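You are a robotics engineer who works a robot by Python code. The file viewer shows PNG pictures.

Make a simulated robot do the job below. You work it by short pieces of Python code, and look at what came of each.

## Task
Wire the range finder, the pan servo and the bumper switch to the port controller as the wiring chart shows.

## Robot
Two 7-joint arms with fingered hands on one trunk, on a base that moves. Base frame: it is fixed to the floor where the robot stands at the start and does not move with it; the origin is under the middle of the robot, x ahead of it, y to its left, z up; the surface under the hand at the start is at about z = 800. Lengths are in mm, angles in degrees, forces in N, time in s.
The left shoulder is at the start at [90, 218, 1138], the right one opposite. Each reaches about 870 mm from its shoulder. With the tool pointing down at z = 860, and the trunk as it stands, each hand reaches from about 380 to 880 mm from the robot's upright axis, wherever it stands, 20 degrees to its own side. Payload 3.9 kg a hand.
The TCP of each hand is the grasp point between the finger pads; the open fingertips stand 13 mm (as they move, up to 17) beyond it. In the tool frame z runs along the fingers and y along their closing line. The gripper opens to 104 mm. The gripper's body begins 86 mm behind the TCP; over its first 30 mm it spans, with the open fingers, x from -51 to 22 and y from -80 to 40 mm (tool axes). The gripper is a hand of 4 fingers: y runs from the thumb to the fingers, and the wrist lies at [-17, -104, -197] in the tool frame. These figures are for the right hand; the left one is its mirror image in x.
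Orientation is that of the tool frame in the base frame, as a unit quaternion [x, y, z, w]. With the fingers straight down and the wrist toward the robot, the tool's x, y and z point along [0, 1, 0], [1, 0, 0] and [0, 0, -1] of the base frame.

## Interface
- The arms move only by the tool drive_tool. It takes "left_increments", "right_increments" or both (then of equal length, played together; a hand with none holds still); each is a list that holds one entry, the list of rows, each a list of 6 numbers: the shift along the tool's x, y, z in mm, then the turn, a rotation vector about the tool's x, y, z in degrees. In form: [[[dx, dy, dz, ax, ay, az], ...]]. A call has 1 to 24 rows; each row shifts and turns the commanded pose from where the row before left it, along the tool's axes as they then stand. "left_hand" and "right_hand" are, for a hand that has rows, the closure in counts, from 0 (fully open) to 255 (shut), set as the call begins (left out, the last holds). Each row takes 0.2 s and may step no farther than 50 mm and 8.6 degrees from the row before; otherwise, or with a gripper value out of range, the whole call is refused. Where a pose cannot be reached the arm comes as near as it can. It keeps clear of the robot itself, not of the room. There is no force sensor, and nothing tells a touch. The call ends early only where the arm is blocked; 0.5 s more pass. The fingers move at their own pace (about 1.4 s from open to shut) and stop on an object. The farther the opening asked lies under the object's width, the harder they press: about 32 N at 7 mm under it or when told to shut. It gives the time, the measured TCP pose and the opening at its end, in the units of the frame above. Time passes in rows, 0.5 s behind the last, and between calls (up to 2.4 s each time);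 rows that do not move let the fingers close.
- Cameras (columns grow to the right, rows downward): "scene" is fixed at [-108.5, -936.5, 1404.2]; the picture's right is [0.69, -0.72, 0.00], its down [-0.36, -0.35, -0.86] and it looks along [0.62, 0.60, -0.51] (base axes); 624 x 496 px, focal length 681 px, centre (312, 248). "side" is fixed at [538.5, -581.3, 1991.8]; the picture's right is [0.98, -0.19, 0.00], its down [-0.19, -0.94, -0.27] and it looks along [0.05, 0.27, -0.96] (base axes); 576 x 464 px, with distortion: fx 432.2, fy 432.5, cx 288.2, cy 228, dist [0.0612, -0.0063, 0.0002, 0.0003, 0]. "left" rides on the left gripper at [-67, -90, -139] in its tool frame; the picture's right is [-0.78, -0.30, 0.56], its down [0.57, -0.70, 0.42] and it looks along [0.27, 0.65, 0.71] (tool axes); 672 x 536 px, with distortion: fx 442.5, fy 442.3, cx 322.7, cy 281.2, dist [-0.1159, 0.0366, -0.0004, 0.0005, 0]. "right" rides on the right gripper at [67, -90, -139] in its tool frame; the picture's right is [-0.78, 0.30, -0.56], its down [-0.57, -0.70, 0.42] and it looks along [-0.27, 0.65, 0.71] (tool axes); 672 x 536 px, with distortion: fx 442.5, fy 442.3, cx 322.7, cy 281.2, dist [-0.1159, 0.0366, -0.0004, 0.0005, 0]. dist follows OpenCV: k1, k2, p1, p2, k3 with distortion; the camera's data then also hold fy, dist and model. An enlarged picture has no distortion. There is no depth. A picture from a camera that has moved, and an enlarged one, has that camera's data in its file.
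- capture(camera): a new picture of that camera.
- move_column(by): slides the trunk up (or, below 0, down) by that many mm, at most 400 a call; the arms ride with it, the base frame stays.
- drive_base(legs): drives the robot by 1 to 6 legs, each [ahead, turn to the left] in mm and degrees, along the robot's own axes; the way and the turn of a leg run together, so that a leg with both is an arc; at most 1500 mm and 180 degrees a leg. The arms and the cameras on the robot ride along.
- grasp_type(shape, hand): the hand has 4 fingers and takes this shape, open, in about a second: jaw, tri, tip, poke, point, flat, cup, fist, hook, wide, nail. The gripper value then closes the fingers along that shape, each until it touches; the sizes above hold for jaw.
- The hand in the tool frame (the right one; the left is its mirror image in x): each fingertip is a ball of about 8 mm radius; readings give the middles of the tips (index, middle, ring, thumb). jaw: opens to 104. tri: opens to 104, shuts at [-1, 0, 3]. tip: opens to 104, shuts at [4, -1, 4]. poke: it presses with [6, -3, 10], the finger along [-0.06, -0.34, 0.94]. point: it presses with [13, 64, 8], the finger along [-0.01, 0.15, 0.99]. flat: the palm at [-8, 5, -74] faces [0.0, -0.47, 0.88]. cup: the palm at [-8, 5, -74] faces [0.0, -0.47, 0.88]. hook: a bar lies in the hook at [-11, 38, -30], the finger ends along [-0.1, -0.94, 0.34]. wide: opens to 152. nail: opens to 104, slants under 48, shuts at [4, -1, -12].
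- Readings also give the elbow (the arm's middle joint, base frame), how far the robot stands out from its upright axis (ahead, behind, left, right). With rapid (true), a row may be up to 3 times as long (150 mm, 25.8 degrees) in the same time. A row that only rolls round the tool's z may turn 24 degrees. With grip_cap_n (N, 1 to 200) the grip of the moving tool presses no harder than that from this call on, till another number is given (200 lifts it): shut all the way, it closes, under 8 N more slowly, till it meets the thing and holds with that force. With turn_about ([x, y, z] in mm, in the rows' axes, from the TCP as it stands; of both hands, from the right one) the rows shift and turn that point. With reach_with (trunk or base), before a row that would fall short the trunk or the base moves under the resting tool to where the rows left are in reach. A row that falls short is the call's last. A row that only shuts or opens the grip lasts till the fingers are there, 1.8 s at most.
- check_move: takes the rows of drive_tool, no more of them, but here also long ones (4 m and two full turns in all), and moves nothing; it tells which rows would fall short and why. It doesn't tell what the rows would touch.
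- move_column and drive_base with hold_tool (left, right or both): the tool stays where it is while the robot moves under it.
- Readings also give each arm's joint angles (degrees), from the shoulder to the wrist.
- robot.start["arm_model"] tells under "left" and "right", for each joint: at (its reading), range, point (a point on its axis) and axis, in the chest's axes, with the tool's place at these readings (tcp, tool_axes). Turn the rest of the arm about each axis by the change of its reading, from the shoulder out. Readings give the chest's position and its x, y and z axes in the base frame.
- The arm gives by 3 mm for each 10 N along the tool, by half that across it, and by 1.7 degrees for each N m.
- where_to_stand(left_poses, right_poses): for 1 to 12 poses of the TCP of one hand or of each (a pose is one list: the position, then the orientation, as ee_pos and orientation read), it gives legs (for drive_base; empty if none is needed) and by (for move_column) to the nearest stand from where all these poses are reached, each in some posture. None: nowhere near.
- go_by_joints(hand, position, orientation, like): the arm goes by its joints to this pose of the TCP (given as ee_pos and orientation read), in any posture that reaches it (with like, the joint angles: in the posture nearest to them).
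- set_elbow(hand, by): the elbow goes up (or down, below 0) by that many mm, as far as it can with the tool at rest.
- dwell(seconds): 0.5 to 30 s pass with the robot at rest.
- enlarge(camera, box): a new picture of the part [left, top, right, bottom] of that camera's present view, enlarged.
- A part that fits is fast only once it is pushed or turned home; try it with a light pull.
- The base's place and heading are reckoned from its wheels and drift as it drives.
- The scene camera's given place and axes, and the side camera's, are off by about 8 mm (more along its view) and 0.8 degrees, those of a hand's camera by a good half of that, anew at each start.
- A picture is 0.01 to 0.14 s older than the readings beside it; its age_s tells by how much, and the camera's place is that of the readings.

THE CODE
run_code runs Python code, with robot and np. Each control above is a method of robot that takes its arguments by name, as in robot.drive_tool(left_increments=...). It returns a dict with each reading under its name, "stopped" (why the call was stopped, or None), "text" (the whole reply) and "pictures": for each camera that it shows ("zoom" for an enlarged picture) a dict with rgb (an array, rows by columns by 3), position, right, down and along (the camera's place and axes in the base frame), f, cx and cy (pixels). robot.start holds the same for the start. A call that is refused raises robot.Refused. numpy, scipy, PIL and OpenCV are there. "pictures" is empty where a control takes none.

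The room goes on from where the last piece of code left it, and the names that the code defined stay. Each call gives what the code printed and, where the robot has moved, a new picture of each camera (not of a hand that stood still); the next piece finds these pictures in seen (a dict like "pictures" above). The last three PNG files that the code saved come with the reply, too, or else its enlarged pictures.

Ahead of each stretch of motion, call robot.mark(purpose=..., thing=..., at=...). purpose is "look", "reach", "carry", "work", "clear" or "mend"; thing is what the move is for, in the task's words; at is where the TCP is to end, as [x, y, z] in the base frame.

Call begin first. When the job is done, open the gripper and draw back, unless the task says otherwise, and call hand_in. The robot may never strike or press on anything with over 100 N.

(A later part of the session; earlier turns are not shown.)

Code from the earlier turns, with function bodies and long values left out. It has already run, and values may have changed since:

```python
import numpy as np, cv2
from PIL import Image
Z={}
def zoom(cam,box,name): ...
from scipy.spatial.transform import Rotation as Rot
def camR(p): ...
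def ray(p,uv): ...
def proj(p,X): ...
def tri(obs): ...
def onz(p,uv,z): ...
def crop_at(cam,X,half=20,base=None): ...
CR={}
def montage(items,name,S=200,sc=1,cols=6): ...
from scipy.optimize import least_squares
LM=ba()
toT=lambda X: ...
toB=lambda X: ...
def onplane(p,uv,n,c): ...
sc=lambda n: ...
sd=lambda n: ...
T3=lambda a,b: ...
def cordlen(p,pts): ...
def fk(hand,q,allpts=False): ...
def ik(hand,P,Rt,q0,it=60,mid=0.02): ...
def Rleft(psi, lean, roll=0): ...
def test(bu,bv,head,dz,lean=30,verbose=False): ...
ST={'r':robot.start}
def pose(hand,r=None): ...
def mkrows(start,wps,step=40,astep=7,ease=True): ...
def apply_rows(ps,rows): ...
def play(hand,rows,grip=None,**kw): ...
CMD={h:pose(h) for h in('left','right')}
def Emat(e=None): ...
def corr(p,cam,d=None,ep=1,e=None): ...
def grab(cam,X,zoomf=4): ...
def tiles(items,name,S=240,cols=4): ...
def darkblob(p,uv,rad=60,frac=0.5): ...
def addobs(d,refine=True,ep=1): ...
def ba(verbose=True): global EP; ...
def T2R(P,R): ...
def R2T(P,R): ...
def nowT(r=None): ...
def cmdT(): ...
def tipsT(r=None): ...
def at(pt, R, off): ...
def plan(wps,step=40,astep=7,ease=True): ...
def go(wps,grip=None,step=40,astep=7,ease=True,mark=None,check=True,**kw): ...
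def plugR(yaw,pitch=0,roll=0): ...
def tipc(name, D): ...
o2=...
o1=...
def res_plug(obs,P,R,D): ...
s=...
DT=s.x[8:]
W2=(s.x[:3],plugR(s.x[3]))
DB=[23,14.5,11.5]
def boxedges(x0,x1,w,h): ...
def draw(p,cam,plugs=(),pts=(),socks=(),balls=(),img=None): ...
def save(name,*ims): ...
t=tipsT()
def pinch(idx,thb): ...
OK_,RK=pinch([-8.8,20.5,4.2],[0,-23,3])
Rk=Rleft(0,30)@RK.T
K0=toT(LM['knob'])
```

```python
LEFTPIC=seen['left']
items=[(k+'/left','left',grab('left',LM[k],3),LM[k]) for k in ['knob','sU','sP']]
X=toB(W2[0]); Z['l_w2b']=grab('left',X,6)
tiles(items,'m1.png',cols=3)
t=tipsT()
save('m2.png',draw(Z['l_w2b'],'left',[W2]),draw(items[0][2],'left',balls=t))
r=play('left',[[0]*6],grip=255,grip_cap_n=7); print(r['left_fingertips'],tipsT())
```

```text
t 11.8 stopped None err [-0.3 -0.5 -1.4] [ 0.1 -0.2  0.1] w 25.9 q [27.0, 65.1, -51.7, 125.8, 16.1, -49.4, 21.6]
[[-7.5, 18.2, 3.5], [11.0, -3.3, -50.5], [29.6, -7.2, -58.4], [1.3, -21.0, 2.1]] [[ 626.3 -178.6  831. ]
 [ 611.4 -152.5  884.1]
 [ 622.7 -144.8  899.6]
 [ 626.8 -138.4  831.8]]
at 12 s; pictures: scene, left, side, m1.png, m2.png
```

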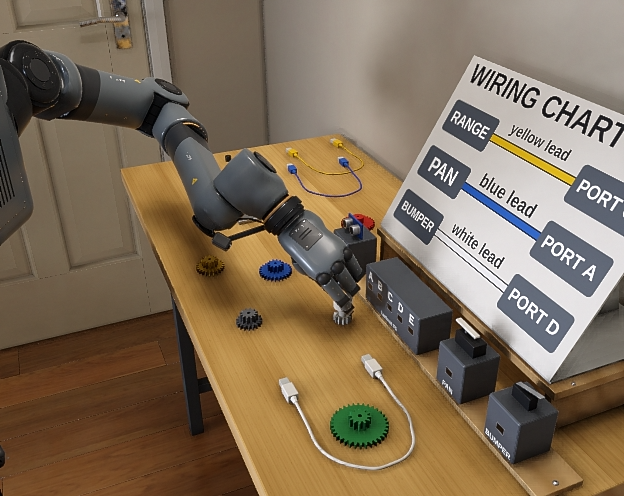

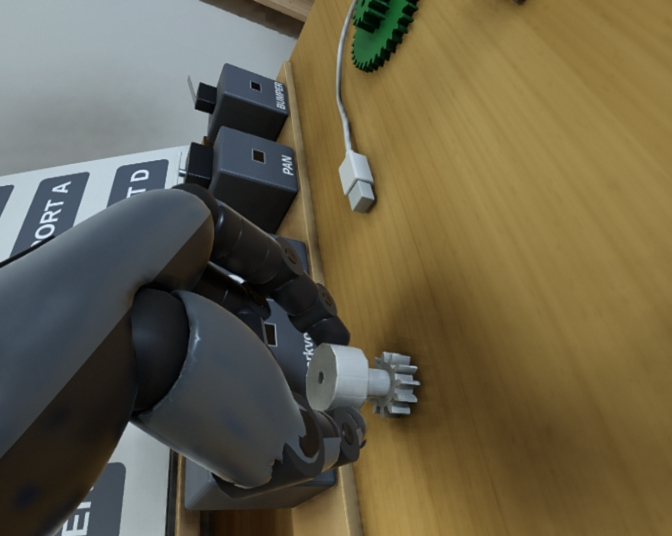

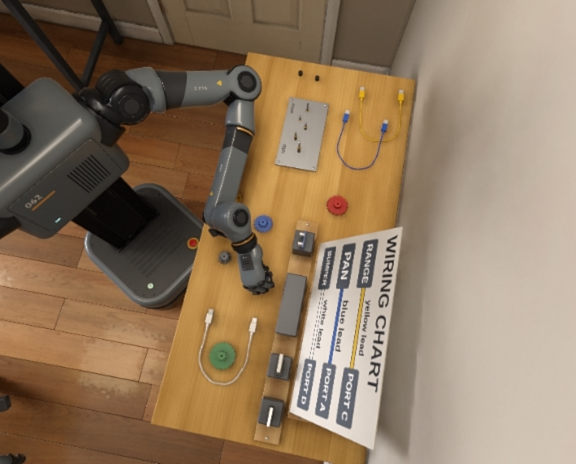

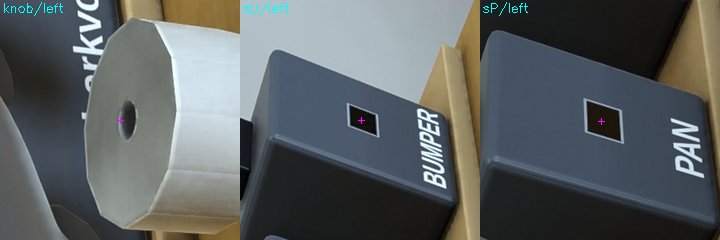

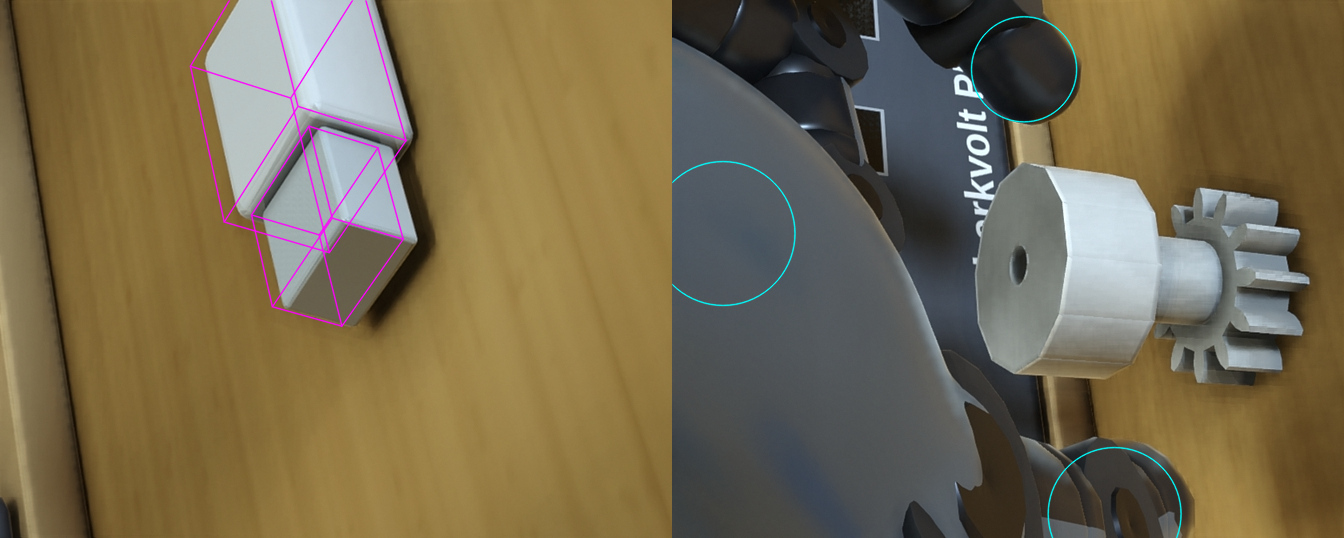

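```python
addobs({'knob/left':(127,120),'sU/left':(364,120),'sP/left':(604,121)}); 
P,R=cmdT()
r=go([(P+[0,2,6],R),(P+[-6,21,9],R),(P+[-12,41,6],R),(P+[-12.5,42,0.2],R)],step=12,mark=('carry','knob in front of port A'))
ba()
```

```text
sU/left [-1.5 -0.2] 471
sP/left [-1.  -0.4] 902
t 13.5 stopped None err [-0.2  0.3 -1.8] [ 0.1 -0.2  0.1] w 26.4 q [19.1, 73.0, -47.8, 131.6, 14.2, -45.4, 23.9]
n 6 tips tool [-7.5, 18.2, 3.5] [0.1, -19.9, 2.1] | T index [ 613.6 -135.8  830.8] thumb [613.3 -97.  831.1] mid [ 613.4 -116.4  831. ]
cost 16.7 max 1.9 EP [-1.63, 3.61, 0.35]
scene [6.2, 2.54, 4.46, 0.45, -0.76, 0.33]
side [-1.06, -2.1, 2.98, 0.24, 0.11, 0.46]
left [-1.34, -3.39, 2.51, 0.07, 0.04, -0.23]
right [2.53, 1.99, -3.83, -0.2, 0.49, 0.54]
(np.float64(343.6), np.float64(-423.1), np.float64(1300.3)) [0.07, 0.05, 0.17, 0.02, -0.03, -0.02]
(np.float64(416.4), np.float64(-266.2), np.float64(912.9)) [0.15, -0.08, 0.27, -0.0, 0.0, 0.03]
(np.float64(433.3), np.float64(-257.7), np.float64(978.1)) [-0.23, 0.04, -0.52, 0.01, 0.07, -0.0]
(np.float64(484.8), np.float64(1.8), np.float64(1300.5)) [0.07, 0.08, 0.01, -0.02, -0.02, -0.03]
{'blue': [580.8, 6.8, 817.6], 'green': [550.7, -366.3, 817.6], 'grey': [495.5, -110.1, 817.6], 'knob': [626.2, -158.7, 836.5], 'pl1': [691.7, 201.3, 808.7], 'pl2': [586.2, 201.7, 808.7], 'pl3': [586.4, 413.4, 808.7], 'pl4': [692.3, 413.2, 808.7], 'red': [779.7, 101.7, 817.8], 'sA': [676.6, -147.7, 838.6], 'sB': [676.6, -177.7, 838.6], 'sC': [676.5, -207.7, 838.6], 'sD': [676.4, -237.6, 838.6], 'sE': [676.3, -267.6, 838.6], 'sP': [676.1, -362.4, 838.6], 'sR': [676.9, -37.9, 838.5], 'sU': [675.8, -467.3, 838.5], 'sc_rowL': [706.5, 28.0, 807.8], 'sc_rowR': [705.1, -533.2, 807.8], 'yel': [484.7, 64.1, 817.6]}
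at 13 s; pictures: scene, left, side
```

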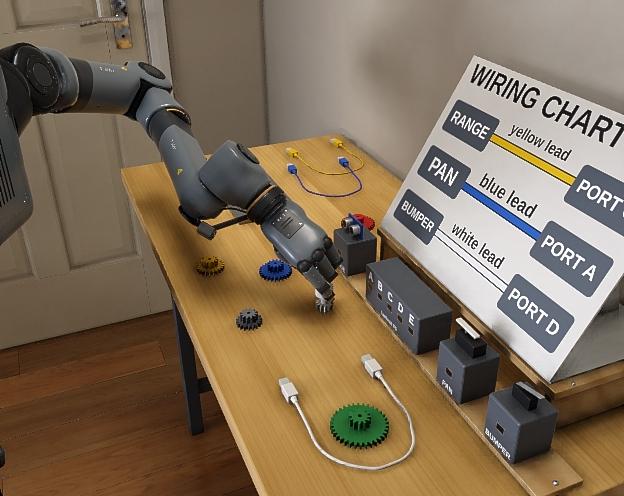

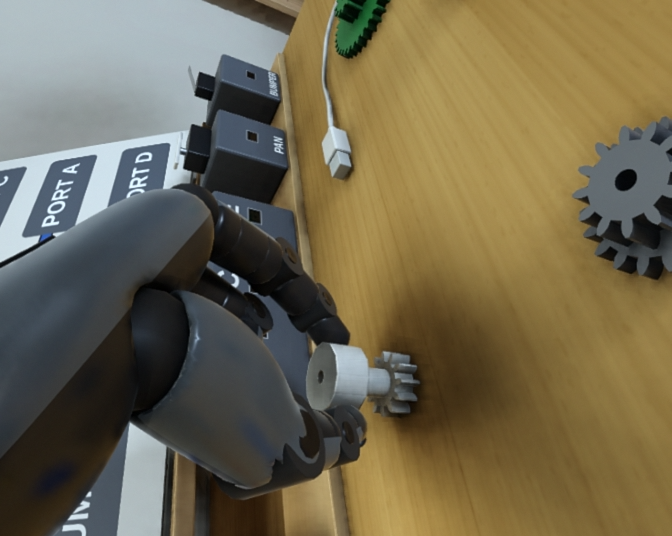

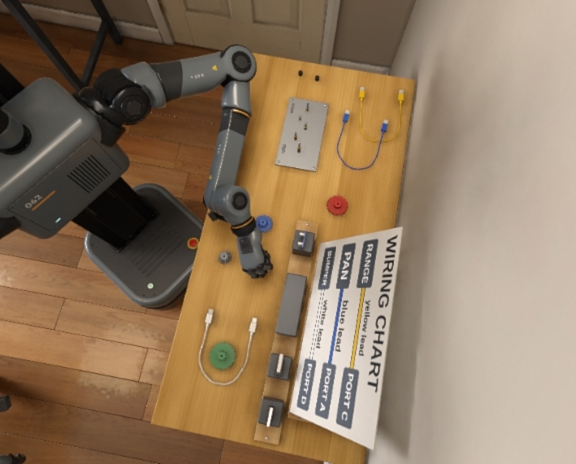

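```python
LEFTPIC=seen['left']; t=tipsT()
a=grab('left',toB(t[0]),6);b=grab('left',toB(t[3]),6)
save('m1.png',draw(a,'left',balls=t[[0,3]]),draw(b,'left',balls=t[[0,3]]))
c=grab('scene',toB(t[0]),10);d=grab('side',toB(t[0]),8)
save('m2.png',draw(c,'scene',balls=t[[0,3]]),draw(d,'side',balls=t[[0,3]]))
items=[(k+'/left','left',grab('left',LM[k],3),LM[k]) for k in ['grey','sU','sP','sE']]
tiles(items,'m3.png')
```

```text
at 13 s; pictures: m1.png, m2.png, m3.png
```

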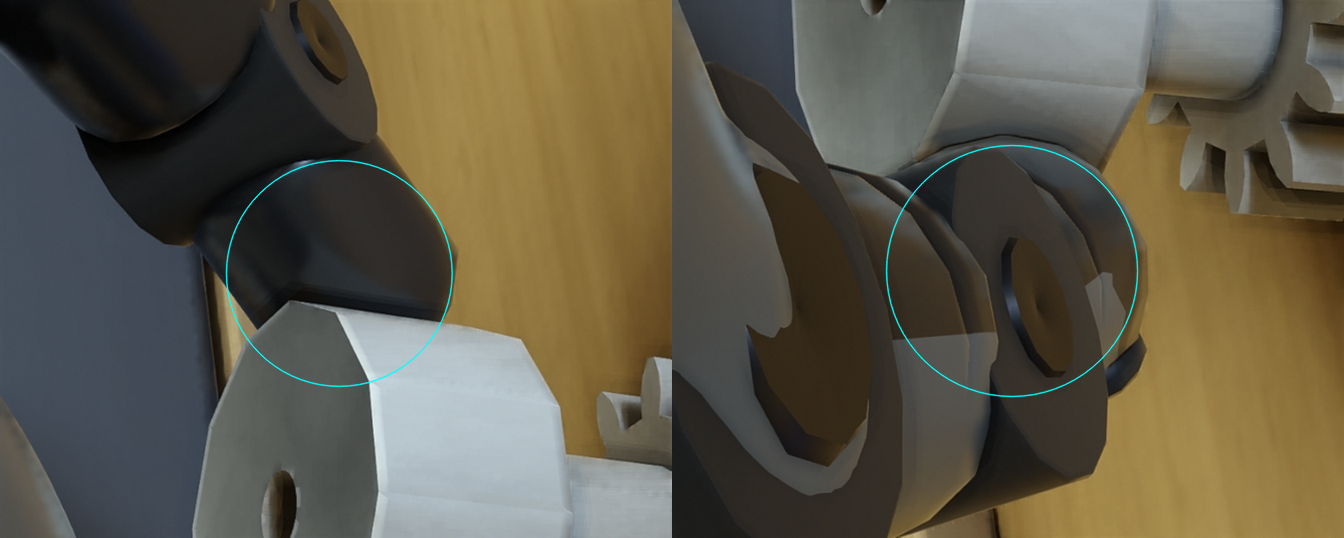

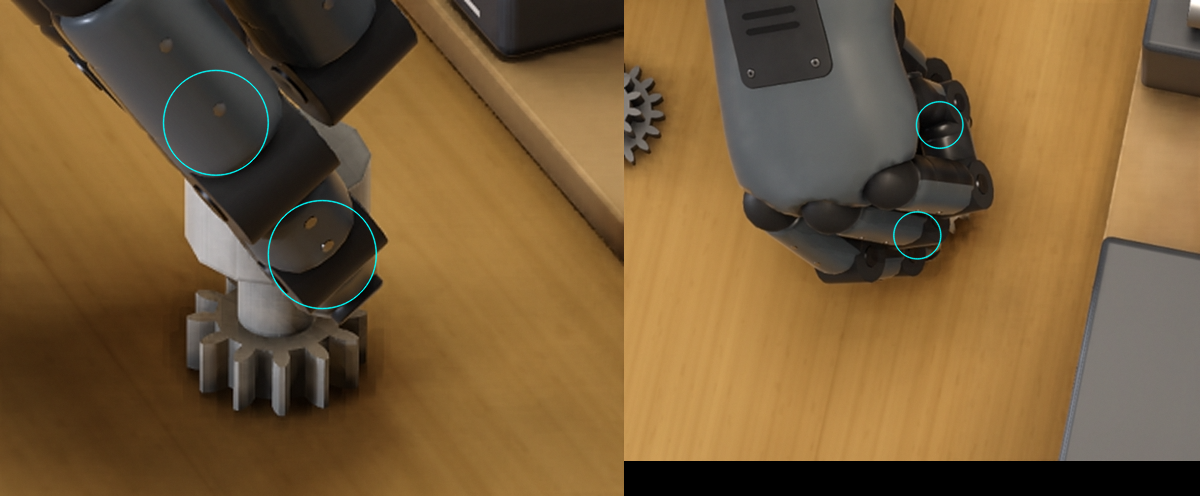

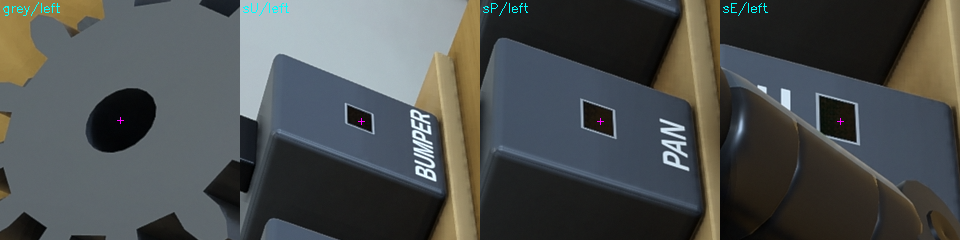

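```python
addobs({'sU/left':(360,118.5),'sP/left':(599,118.5)}); addobs({'grey/left':(121,120)},refine=False); ba(False)
s=least_squares(lambda x:res_plug(o2,x[:3],plugR(x[3]),x[8:])+res_plug(o1,x[4:7],plugR(x[7]),x[8:]),[612,-258,805,90,491,-258,805,90,13,12,8])
print(s.x.round(2).tolist()); W2=(s.x[:3],plugR(s.x[3])); W1=(s.x[4:7],plugR(s.x[7]))
DT=np.array([12.7,11.4,7.4]); DB=[23,14.3,11]
OP,RP=pinch([-6.8,12.5,3.8],[0,-14.5,2.6])
def grasp_pose(PL,back=26.5,up=3.6,lift=0,lean=30):
    P,R=PL; a=R[:,0]; psi=np.degrees(np.arctan2(a[1],a[0])); pt=P-back*a+[0,0,up+lift]
    return at(pt,Rleft(psi,lean)@RP.T,OP)
robot.mark(purpose='clear',thing='knob in front of port A',at=[float(x) for x in (CMD['left'][0]+[0,0,35]).round()])
play('left',[[0]*6],grip=150,grip_cap_n=200)
P,R=cmdT()
go([(P+[-3,0,35],R)],step=20)
mid=at((600,-200,885),Rleft(40,30)@RP.T,OP)
r=go([mid,grasp_pose(W2,lift=22)],grip=182,mark=('reach','white lead, first plug'))
```

```text
sU/left [-1.  -0.3] 384
sP/left [-1.3 -0.1] 696
cost 17.3 max 1.9 EP [-1.72, 3.39, 0.37]
[614.1, -256.77, 805.1, 90.33, 494.26, -256.65, 805.09, 91.39, 12.49, 11.22, 7.37]
t 15.1 stopped None err [-0.2  0.3 -1.9] [ 0.1 -0.2  0.1] w 43.5 q [19.1, 73.0, -47.8, 131.6, 14.2, -45.3, 23.8]
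t 16.0 stopped None err [-1.  -0.2 -2. ] [ 0.  -0.1 -0. ] w 43.5 q [21.9, 76.6, -45.3, 135.6, 20.3, -48.0, 23.5]
n 2 tips tool [-8.9, 28.3, 3.9] [-0.1, -29.2, 2.3] | T index [ 610.8 -146.8  865.8] thumb [608.4 -88.7 864.5] mid [ 609.6 -117.8  865.2]
t 19.3 stopped None err [-0.9  1.2  0.3] [0.3 0.  0.2] w 29.9 q [55.9, -9.1, -39.0, 46.6, -18.2, -114.6, 72.0]
n 14 tips tool [-9.2, 21.2, 3.9] [-0.6, -22.9, 3.7] | T index [ 635.9 -282.6  831. ] thumb [ 591.1 -284.3  828.4] mid [ 613.5 -283.5  829.7]
at 19 s; pictures: scene, left, side
```

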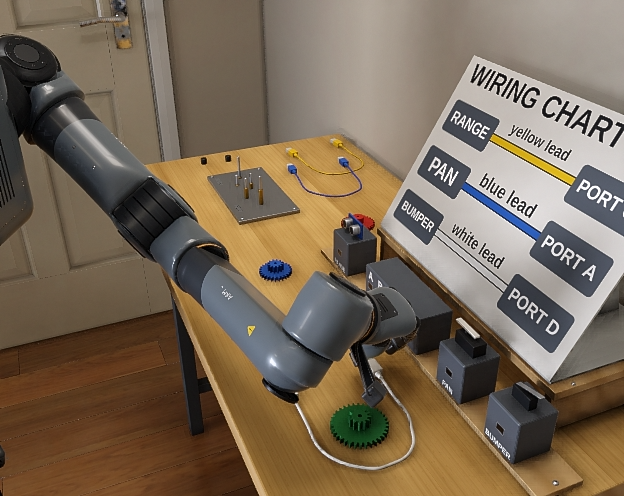

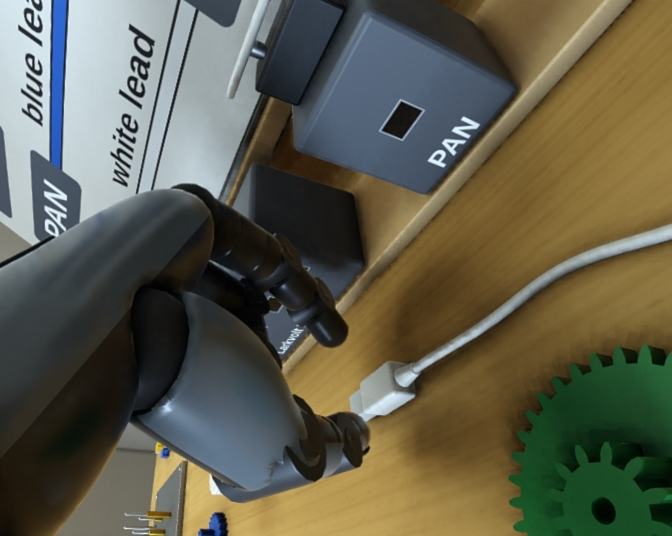

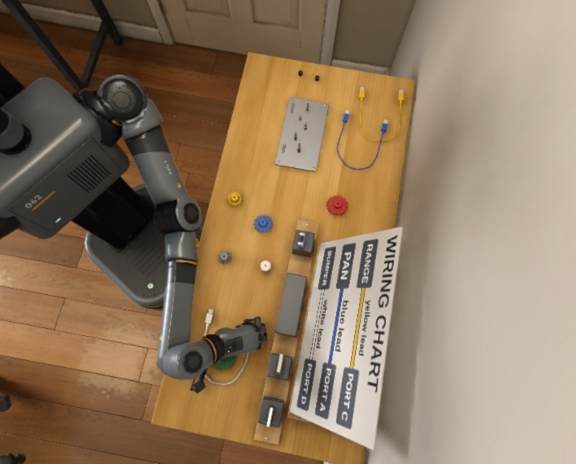

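```python
LEFTPIC=seen['left']
items=[(k+'/left','left',grab('left',LM[k],3),LM[k]) for k in ['green','sP']]
tiles(items,'m1.png',cols=2)
a=grab('left',toB(W2[0]-20*W2[1][:,0]),4)
save('m2.png',draw(a,'left',[W2],balls=tipsT()[[0,3]]))
print(ST['r']['left_elbow'],ST['r']['chest position'])
```

```text
[333.3, -210.6, 969.7] [59.6, -29.0, 1121.4]
at 19 s; pictures: m1.png, m2.png
```

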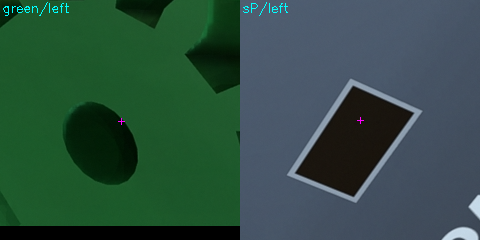

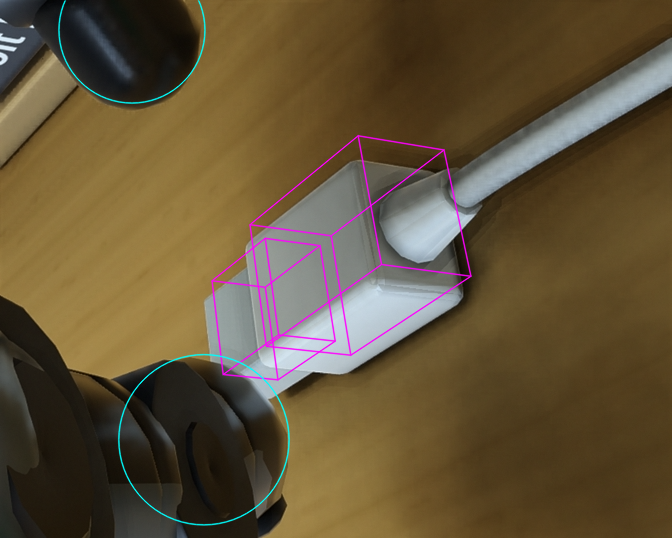

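```python
addobs({'green/left':(100.5,143),'sP/left':(355,141.5)},refine=False); ba()
s=least_squares(lambda x:res_plug(o2,x[:3],plugR(x[3]),x[8:])+res_plug(o1,x[4:7],plugR(x[7]),x[8:]),[612,-258,805,90,491,-258,805,90,13,12,8])
print(s.x.round(2).tolist()); W2=(s.x[:3],plugR(s.x[3])); W1=(s.x[4:7],plugR(s.x[7]))
save('m2.png',draw(a,'left',[W2],balls=tipsT()[[0,3]]),draw(items[1][2],'left',socks=[toT(LM['sP'])]))
print(tipsT())
```

```text
cost 18.7 max 1.8 EP [-1.17, 1.75, 0.37]
scene [7.03, 2.04, 3.17, 0.45, -0.81, 0.32]
side [-0.93, -1.4, 1.79, 0.26, 0.07, 0.43]
left [-1.65, -4.3, 0.76, -0.0, 0.07, -0.26]
right [3.39, 2.28, -4.96, -0.19, 0.48, 0.51]
(np.float64(330.4), np.float64(-604.8), np.float64(909.9)) [0.08, -0.31, 0.3, 0.01, -0.02, -0.03]
(np.float64(343.6), np.float64(-423.1), np.float64(1300.3)) [0.07, 0.3, -0.03, -0.03, -0.03, 0.0]
(np.float64(416.4), np.float64(-266.2), np.float64(912.9)) [0.12, 0.08, 0.38, 0.03, -0.01, 0.03]
(np.float64(422.3), np.float64(-223.7), np.float64(914.0)) [0.05, -0.16, -0.23, -0.04, 0.04, -0.01]
(np.float64(433.3), np.float64(-257.7), np.float64(978.1)) [-0.33, 0.1, -0.42, 0.05, 0.06, -0.01]
(np.float64(484.8), np.float64(1.8), np.float64(1300.5)) [0.09, 0.13, -0.08, -0.02, -0.03, -0.01]
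{'blue': [580.3, 6.0, 818.8], 'green': [550.4, -367.2, 818.8], 'grey': [495.1, -110.9, 818.8], 'knob': [625.8, -159.5, 837.7], 'pl1': [691.1, 200.5, 809.9], 'pl2': [585.5, 200.9, 809.9], 'pl3': [585.6, 412.6, 809.9], 'pl4': [691.4, 412.4, 809.9], 'red': [779.1, 100.9, 819.0], 'sA': [676.2, -148.5, 839.7], 'sB': [676.2, -178.5, 839.7], 'sC': [676.1, -208.4, 839.7], 'sD': [676.1, -238.4, 839.7], 'sE': [676.0, -268.4, 839.7], 'sP': [675.9, -363.2, 839.7], 'sR': [676.4, -38.7, 839.6], 'sU': [675.7, -468.1, 839.6], 'sc_rowL': [706.0, 27.3, 808.8], 'sc_rowR': [705.0, -533.9, 808.8], 'yel': [484.1, 63.3, 818.8]}
[613.97, -257.48, 806.08, 90.59, 494.07, -257.49, 806.09, 91.56, 12.51, 11.23, 7.36]
[[ 637.  -283.9  831. ]
 [ 607.3 -296.3  879.4]
 [ 597.6 -286.4  895.5]
 [ 592.2 -285.6  828.4]]
at 19 s; pictures: m2.png
```

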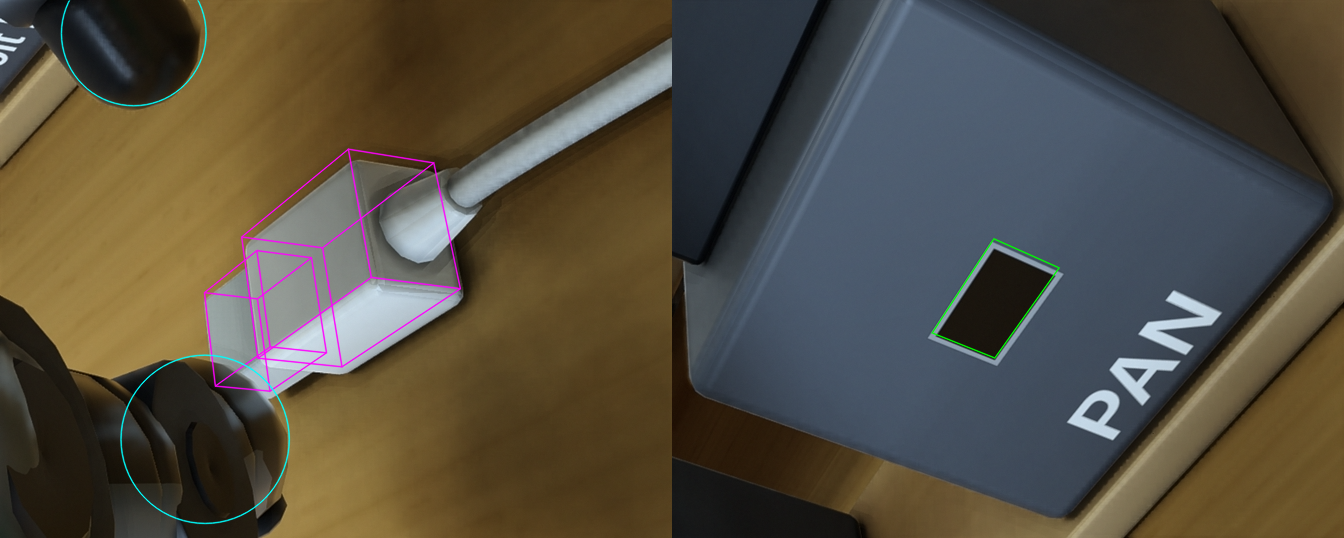

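```python
def gom(wps,**kw):
    Pc,Rc=cmdT(); Pm,Rm=nowT(); dP=Pc-Pm; dR=Rc@Rm.T
    return go([(P+dP,dR@R) for P,R in wps],**kw)
G=grasp_pose((W2[0]+[-0.4,0,0],W2[1]),up=3.2)
r=gom([G],step=8,mark=('reach','white lead, first plug'))
```

```text
t 20.3 stopped None err [0.4 0.6 2.9] [ 0.2 -0.1 -0. ] w 29.7 q [56.0, -7.7, -44.0, 45.4, -12.8, -113.0, 75.8]
n 3 tips tool [-9.2, 21.2, 3.9] [0.8, -23.1, 2.6] | T index [ 638.3 -284.2  812.2] thumb [ 592.9 -285.1  810.9] mid [ 615.6 -284.6  811.5]
at 20 s; pictures: scene, left, side
```

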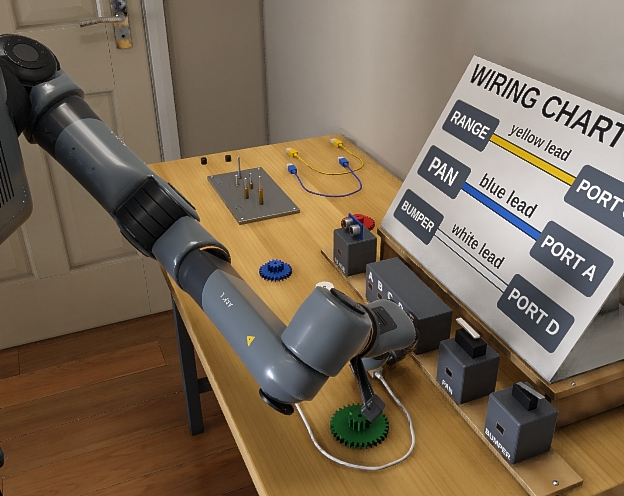

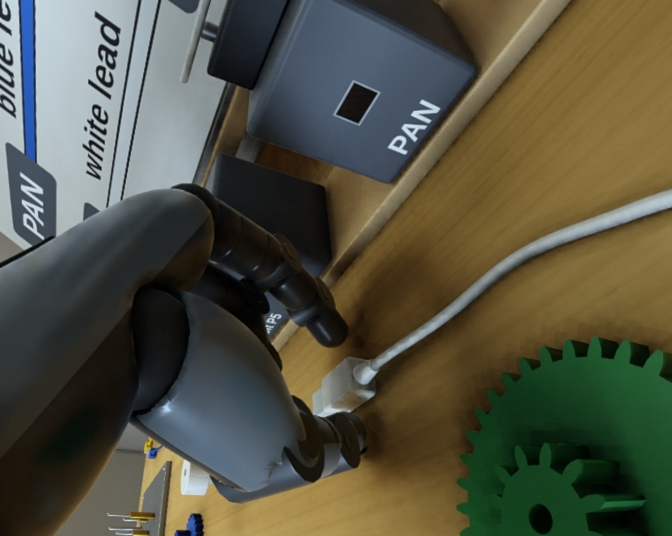

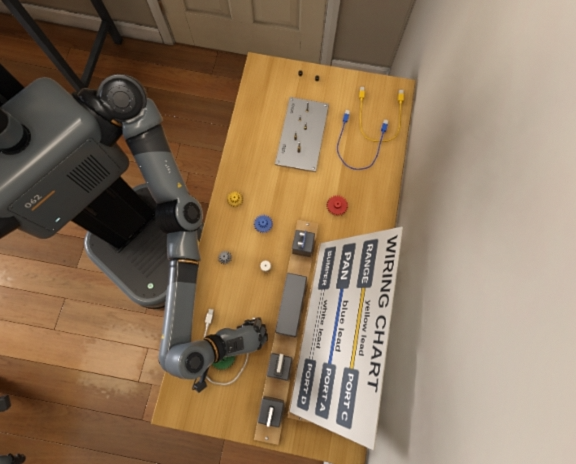

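```python
P,R=cmdT()
r=go([(P+[-0.8,0,0.8],R)],grip=255,grip_cap_n=20,check=False)
r=robot.dwell(seconds=0.5); ST['r']=r; print(r['left_width'],r['left_fingertips'],tipsT())
LEFTPIC=robot.capture(camera='left')['pictures']['left']
a=grab('left',toB(W2[0]-20*W2[1][:,0]),4)
b=grab('scene',toB(W2[0]-20*W2[1][:,0]),8)
save('m2.png',draw(a,'left',[W2],balls=tipsT()[[0,3]]),b['rgb'])
```

```text
t 21.0 stopped None err [1.  1.7 1.6] [0.2 0.1 0. ] w 21.4 q [56.5, -6.4, -46.6, 46.6, -9.4, -113.8, 76.9]
n 1 tips tool [-8.1, 14.7, 4.1] [0.8, -19.5, 2.1] | T index [ 631.1 -283.2  810.9] thumb [ 595.7 -283.4  811.5] mid [ 613.4 -283.3  811.2]
12.1 [[-7.8, 11.8, 4.1], [11.1, -2.4, -45.1], [29.6, -7.3, -54.4], [1.2, -16.2, 3.6]] [[ 628.6 -283.2  810.7]
 [ 608.1 -294.6  859.9]
 [ 598.3 -284.7  875.9]
 [ 599.3 -281.4  810.8]]
at 22 s; pictures: scene, left, side, m2.png
```

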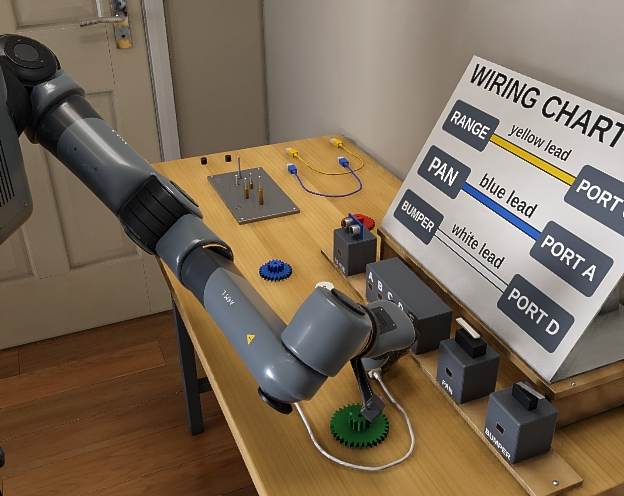

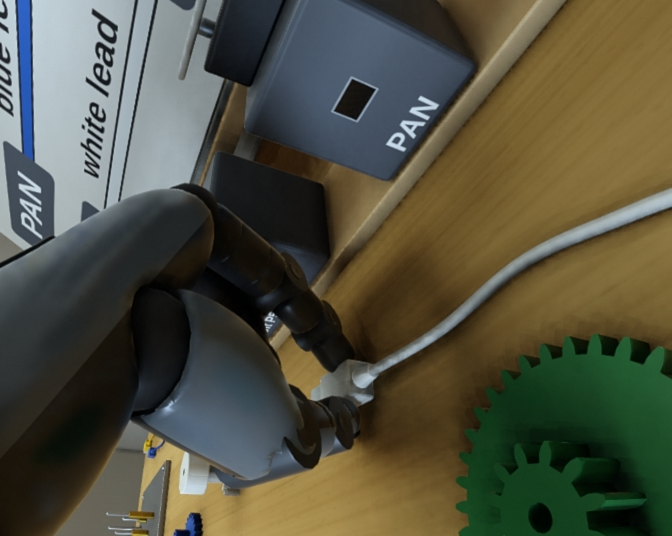

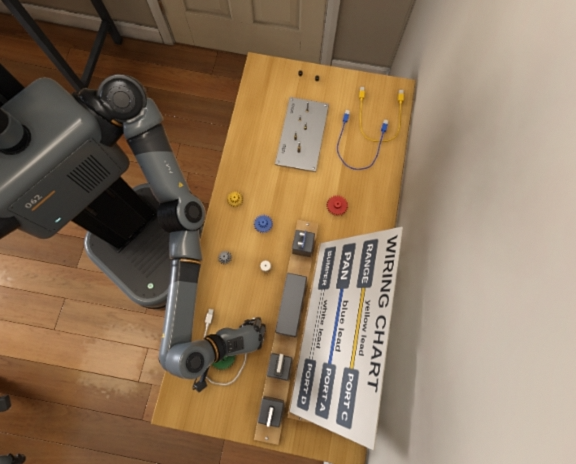

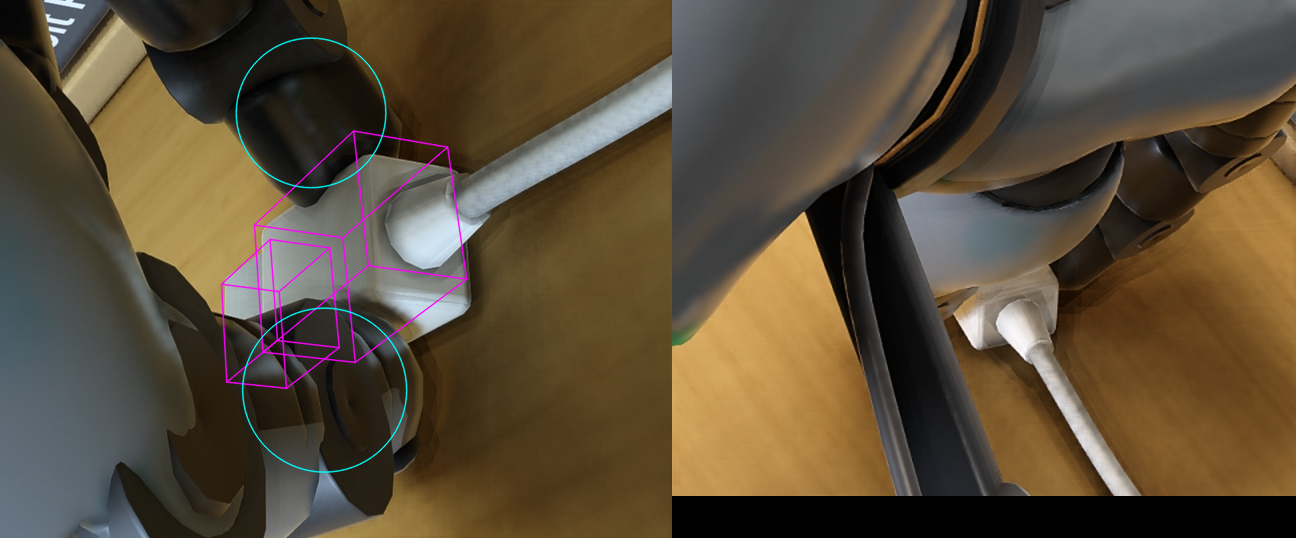

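```python
P,R=cmdT()
r=go([(P+[0,0,32],R)],step=8,mark=('carry','white lead, first plug'))
LEFTPIC=robot.capture(camera='left')['pictures']['left']
t=tipsT(); m=(t[0]+t[3])/2
a=grab('left',toB(m),4); b=grab('scene',toB(m),8)
Pm,Rm=nowT()
save('m2.png',draw(a,'left',[(m+26*W2[1][:,0]-[0,0,4.5],W2[1])],balls=t[[0,3]]),b['rgb'])
```

```text
t 23.1 stopped None err [-0.1  1.   1.6] [0.2 0.1 0.1] w 12.1 q [55.7, -9.3, -37.5, 48.3, -20.4, -115.5, 70.6]
n 5 tips tool [-7.7, 9.2, 3.2] [1.2, -16.3, 3.6] | T index [ 624.9 -285.4  843. ] thumb [ 598.  -282.8  842.9] mid [ 611.4 -284.1  843. ]
at 23 s; pictures: scene, left, side, m2.png
```

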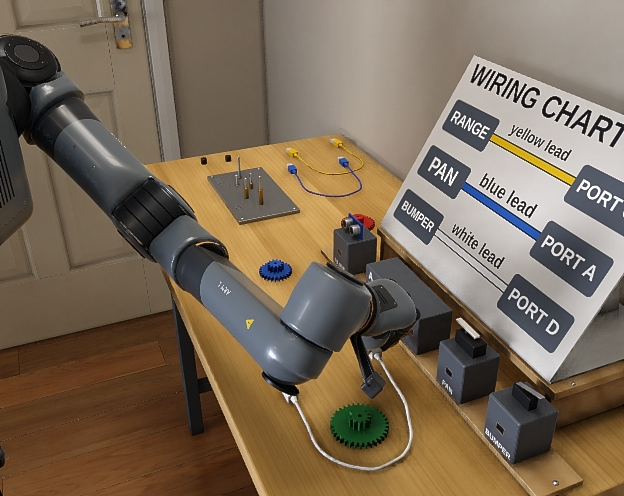

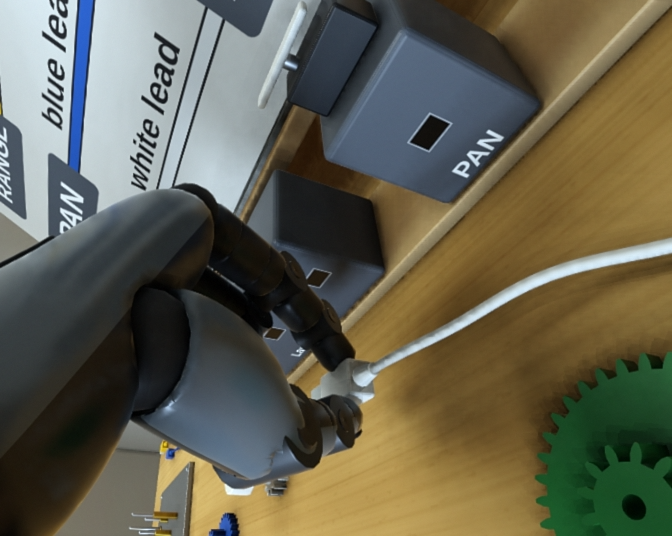

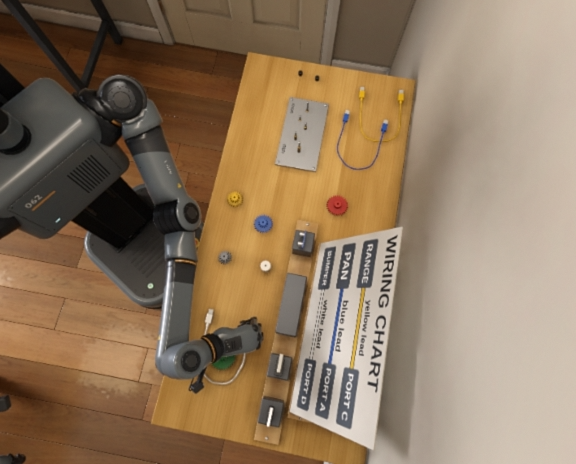

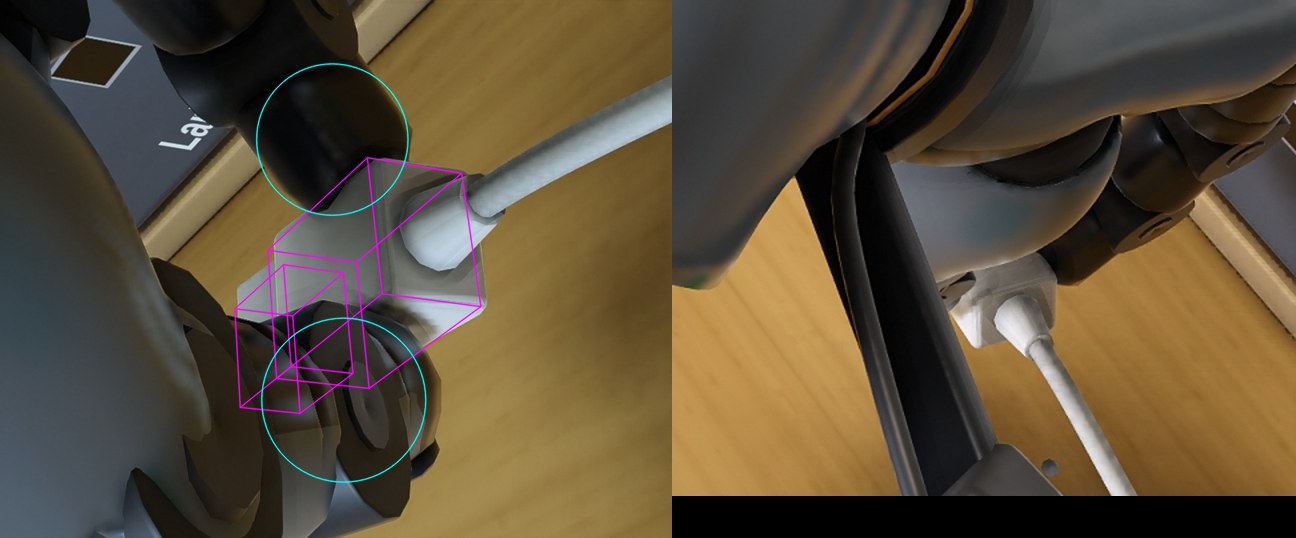

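```python
Pm,Rm=nowT(); t=tipsT(); m=(t[0]+t[3])/2
Rpl=plugR(86,0,0); Ppl=m+26*Rpl[:,0]-[0,0,4.8]
HOLD=(Rm.T@(Ppl-Pm),Rm.T@Rpl)   # plug pose in the tool frame
def tool_for(Ppl,Rpl,H=None):
    H=H or HOLD; R=Rpl@H[1].T; return np.array(Ppl,float)-R@H[0],R
def plug_now(H=None):
    H=H or HOLD; P,R=nowT(); return P+R@H[0],R@H[1]
SK=lambda k:toT(LM[k])
S=SK('sU')
r=go([tool_for((618,-310,868),plugR(60)),tool_for((632,-420,866),plugR(15)),tool_for(S+[-13,0,0],plugR(0))],step=30,astep=6.5,mark=('carry','white lead plug to the bumper switch'))
```

```text
t 26.4 stopped None err [-0.4 -0.7  1.7] [0.1 0.2 0.1] w 9.4 q [60.6, 5.6, -56.2, 59.0, 11.0, -53.1, 20.9]
n 14 tips tool [-8.2, 9.4, 3.7] [3.1, -13.5, 1.7] | T index [ 636.1 -482.8  845.6] thumb [ 638.3 -457.5  849.1] mid [ 637.2 -470.1  847.3]
at 26 s; pictures: scene, left, side
```

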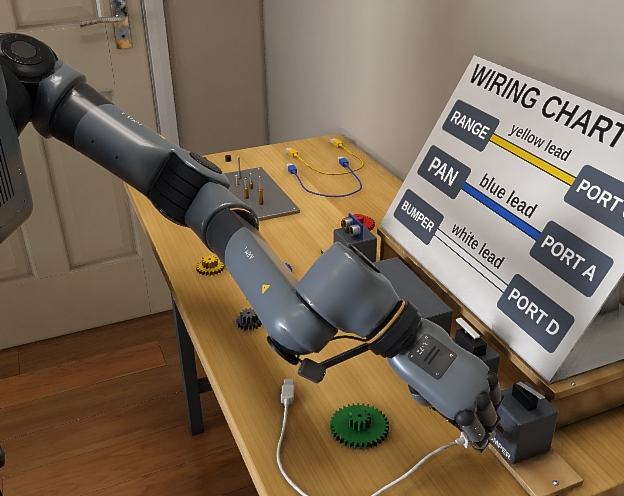

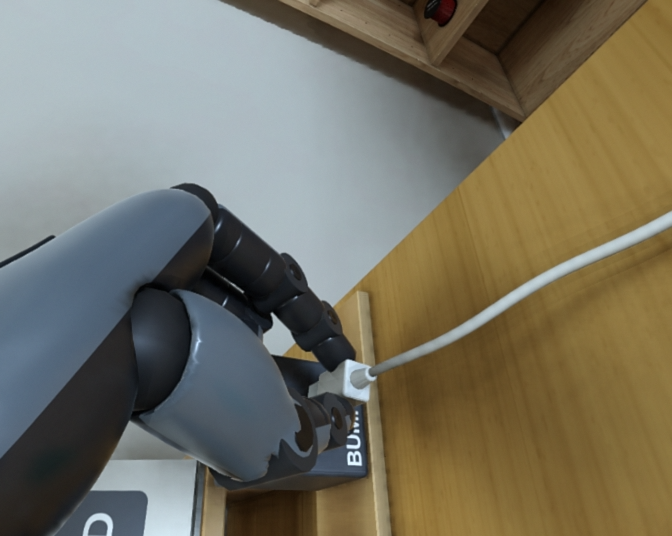

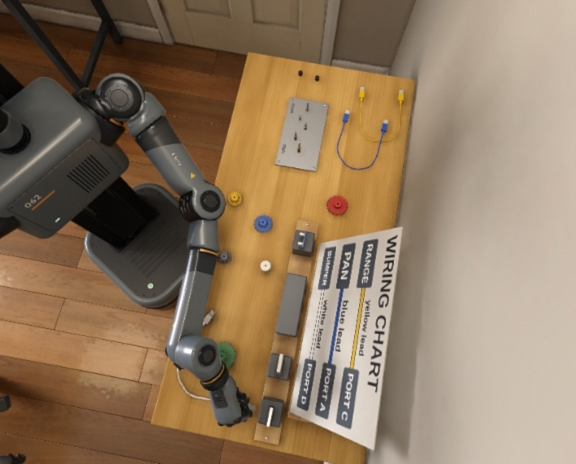

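```python
LEFTPIC=robot.capture(camera='left')['pictures']['left']
PLn=plug_now(); c=toB(PLn[0]-18*PLn[1][:,0])
a=grab('left',c,5); b=grab('scene',c,8); d=grab('side',c,8)
save('m1.png',a['rgb'],draw(a,'left',[PLn],socks=[S],balls=tipsT()[[0,3]]))
save('m2.png',b['rgb'],draw(b,'scene',[PLn],socks=[S]))
save('m3.png',d['rgb'],draw(d,'side',[PLn],socks=[S]))
```

```text
at 27 s; pictures: m1.png, m2.png, m3.png
```

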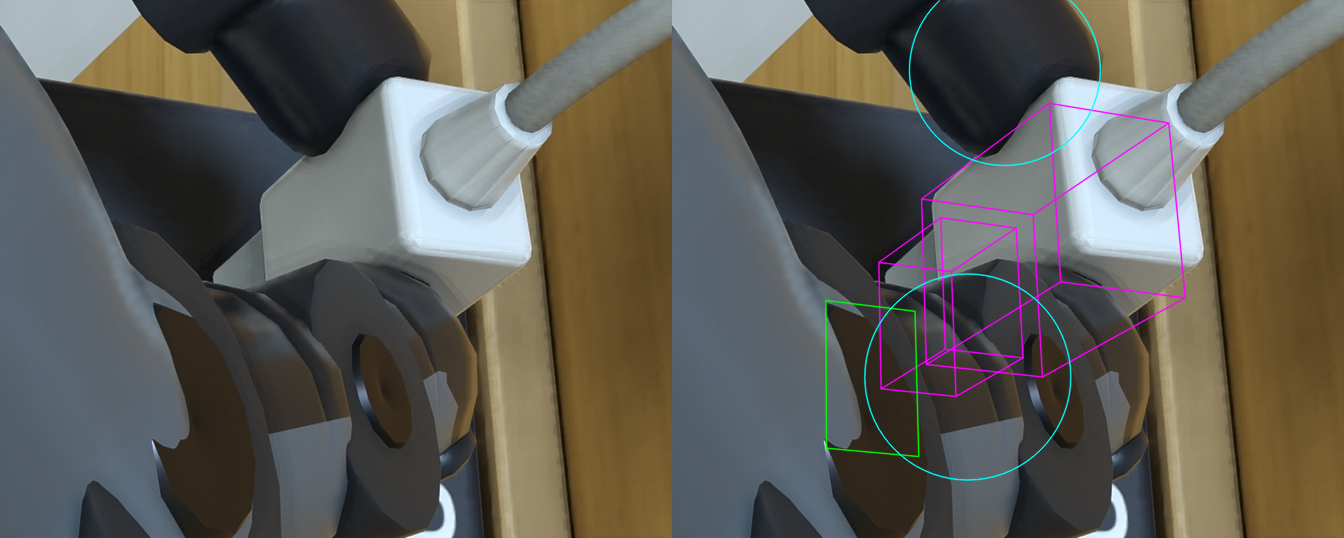

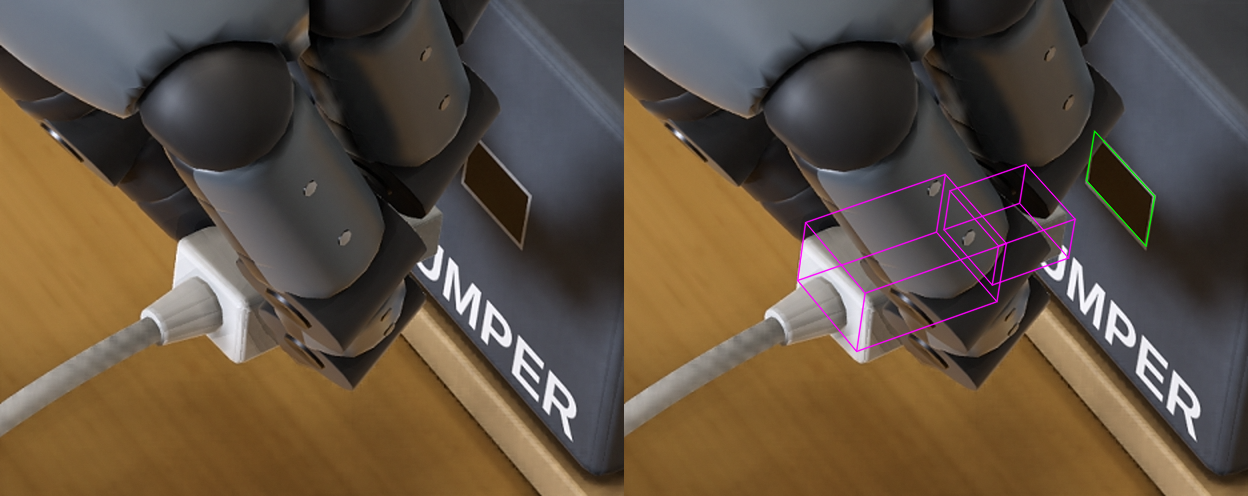

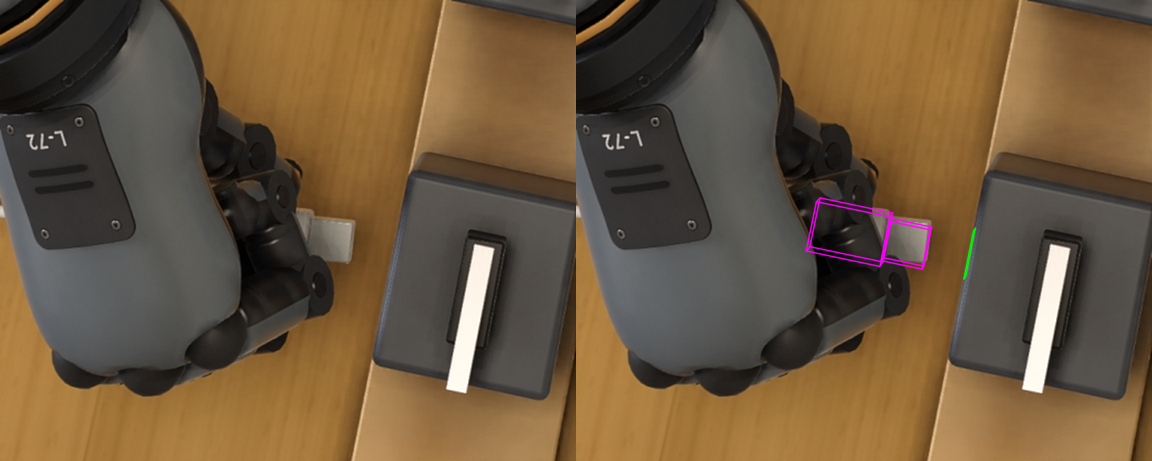

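```python
def edge(name):
    # name: part(T/B) + two of f/r, t/b, L/R
    part=name[0]; r=0.35 if part=='T' else 1.0
    x={'f':0,'r':-DT[0]} if part=='T' else {'f':-DT[0],'r':-DT[0]-DB[0]}
    w,h=(DT[1],DT[2]) if part=='T' else (DB[1],DB[2])
    p=np.zeros(3); free=[0,1,2]; n=np.zeros(3)
    for ch in name[1:]:
        if ch in'fr': p[0]=x[ch]+(-r if ch=='f' else r); free.remove(0); n[0]=1 if ch=='f' else -1
        if ch in'LR': s=1 if ch=='L' else -1; p[1]=s*(w/2-r); free.remove(1); n[1]=s
        if ch in'tb': s=1 if ch=='t' else -1; p[2]=s*(h/2-r); free.remove(2); n[2]=s
    return p,np.eye(3)[free[0]],r,n
def fitplug(obs,P0,R0,prior=(5,5,5,10,10,10),leftsig=0.7,flatz=None):
    pre=[]
    for cam,p,d in obs:
        q=corr(p,cam)
        for n,pts in d.items():
            for uv in pts:
                o,v=ray(q,uv); pre.append((cam,n,toT(o),toT(v)))
    def f(x):
        P=P0+x[:3]; R=Rot.from_rotvec(np.radians(x[3:6])).as_matrix()@R0; res=[]
        for cam,n,o,v in pre:
            p,d,r,nn=edge(n); X=P+R@p; c=np.cross(v,R@d); c/=np.linalg.norm(c)
            if c@(R@nn)<0: c=-c
            oo=o+(x[6:9] if cam=='left' else 0)
            res.append(((oo-X)@c-r)/{'left':0.12,'scene':0.2,'side':0.3}[cam])
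        res+=list(x[:6]/np.array(prior))+list(x[6:9]/leftsig)
        return np.array(res)
    s=least_squares(f,np.zeros(9),loss='soft_l1'); x=s.x
    P=P0+x[:3]; R=Rot.from_rotvec(np.radians(x[3:6])).as_matrix()@R0
    sd_=np.sqrt(np.diag(np.linalg.inv(s.jac.T@s.jac))); e=Rot.from_matrix(R).as_euler('ZYX',degrees=True)
    print('P',P.round(2).tolist(),'yaw,pitchup,roll',round(e[0],1),round(-e[1],1),round(e[2],1),'leftoff',x[6:9].round(2).tolist(),'sd',sd_[:6].round(2).tolist())
    print('res',[(c[0][:2]+':'+c[1],round(r,1)) for c,r in zip(pre,s.fun) if abs(r)>1.2])
    return P,R
ob=[('left',a,{'BtR':[(270,188),(295,164),(370,93)],'Bft':[(262,215),(265,270)],'BrR':[(410,79),(480,91)],'Brb':[(522,190),(529,240)],'BbL':[(515,277),(470,307)],'TtR':[(255,234),(220,264)],'Tft':[(213,278)]}),
('scene',b,{'BrL':[(176,250),(174,275)],'BtL':[(190,235),(208,228)],'Brb':[(215,342),(230,357)],'BbR':[(250,359),(272,349)],'TfR':[(441,222),(439,245)],'TbR':[(430,258)]}),
('side',d,{'TtL':[(320,217),(350,221)],'Tfb':[(354,230),(352,255)],'TtR':[(335,262),(347,263)]})]
PLf=fitplug(ob,*PLn); print('socket',S)
save('m1.png',draw(a,'left',[PLf],socks=[S]),draw(b,'scene',[PLf],socks=[S]),draw(d,'side',[PLf],socks=[S]))
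t=tipsT(); print((t[[0,3]]-PLf[0])@PLf[1])
```

```text
P [661.97, -467.1, 839.7] yaw,pitchup,roll 4.7 0.7 -0.7 leftoff [4.48, -0.37, -3.24] sd [0.28, 0.23, 0.37, 1.34, 0.42, 0.35]
res [('le:BtR', np.float64(2.4)), ('le:Bft', np.float64(1.5)), ('le:BbL', np.float64(1.2)), ('sc:BrL', np.float64(2.2)), ('sc:BrL', np.float64(1.7)), ('sc:BtL', np.float64(2.3)), ('sc:BtL', np.float64(1.7)), ('sc:TfR', np.float64(1.5)), ('sc:TfR', np.float64(2.3)), ('si:Tfb', np.float64(1.7)), ('si:Tfb', np.float64(2.9)), ('si:TtR', np.float64(1.8)), ('si:TtR', np.float64(1.4))]
socket [ 675.7 -468.1  839.6]
[[-27.  -13.6   6.1]
 [-22.7  11.4   9.8]]
at 27 s; pictures: m1.png
```

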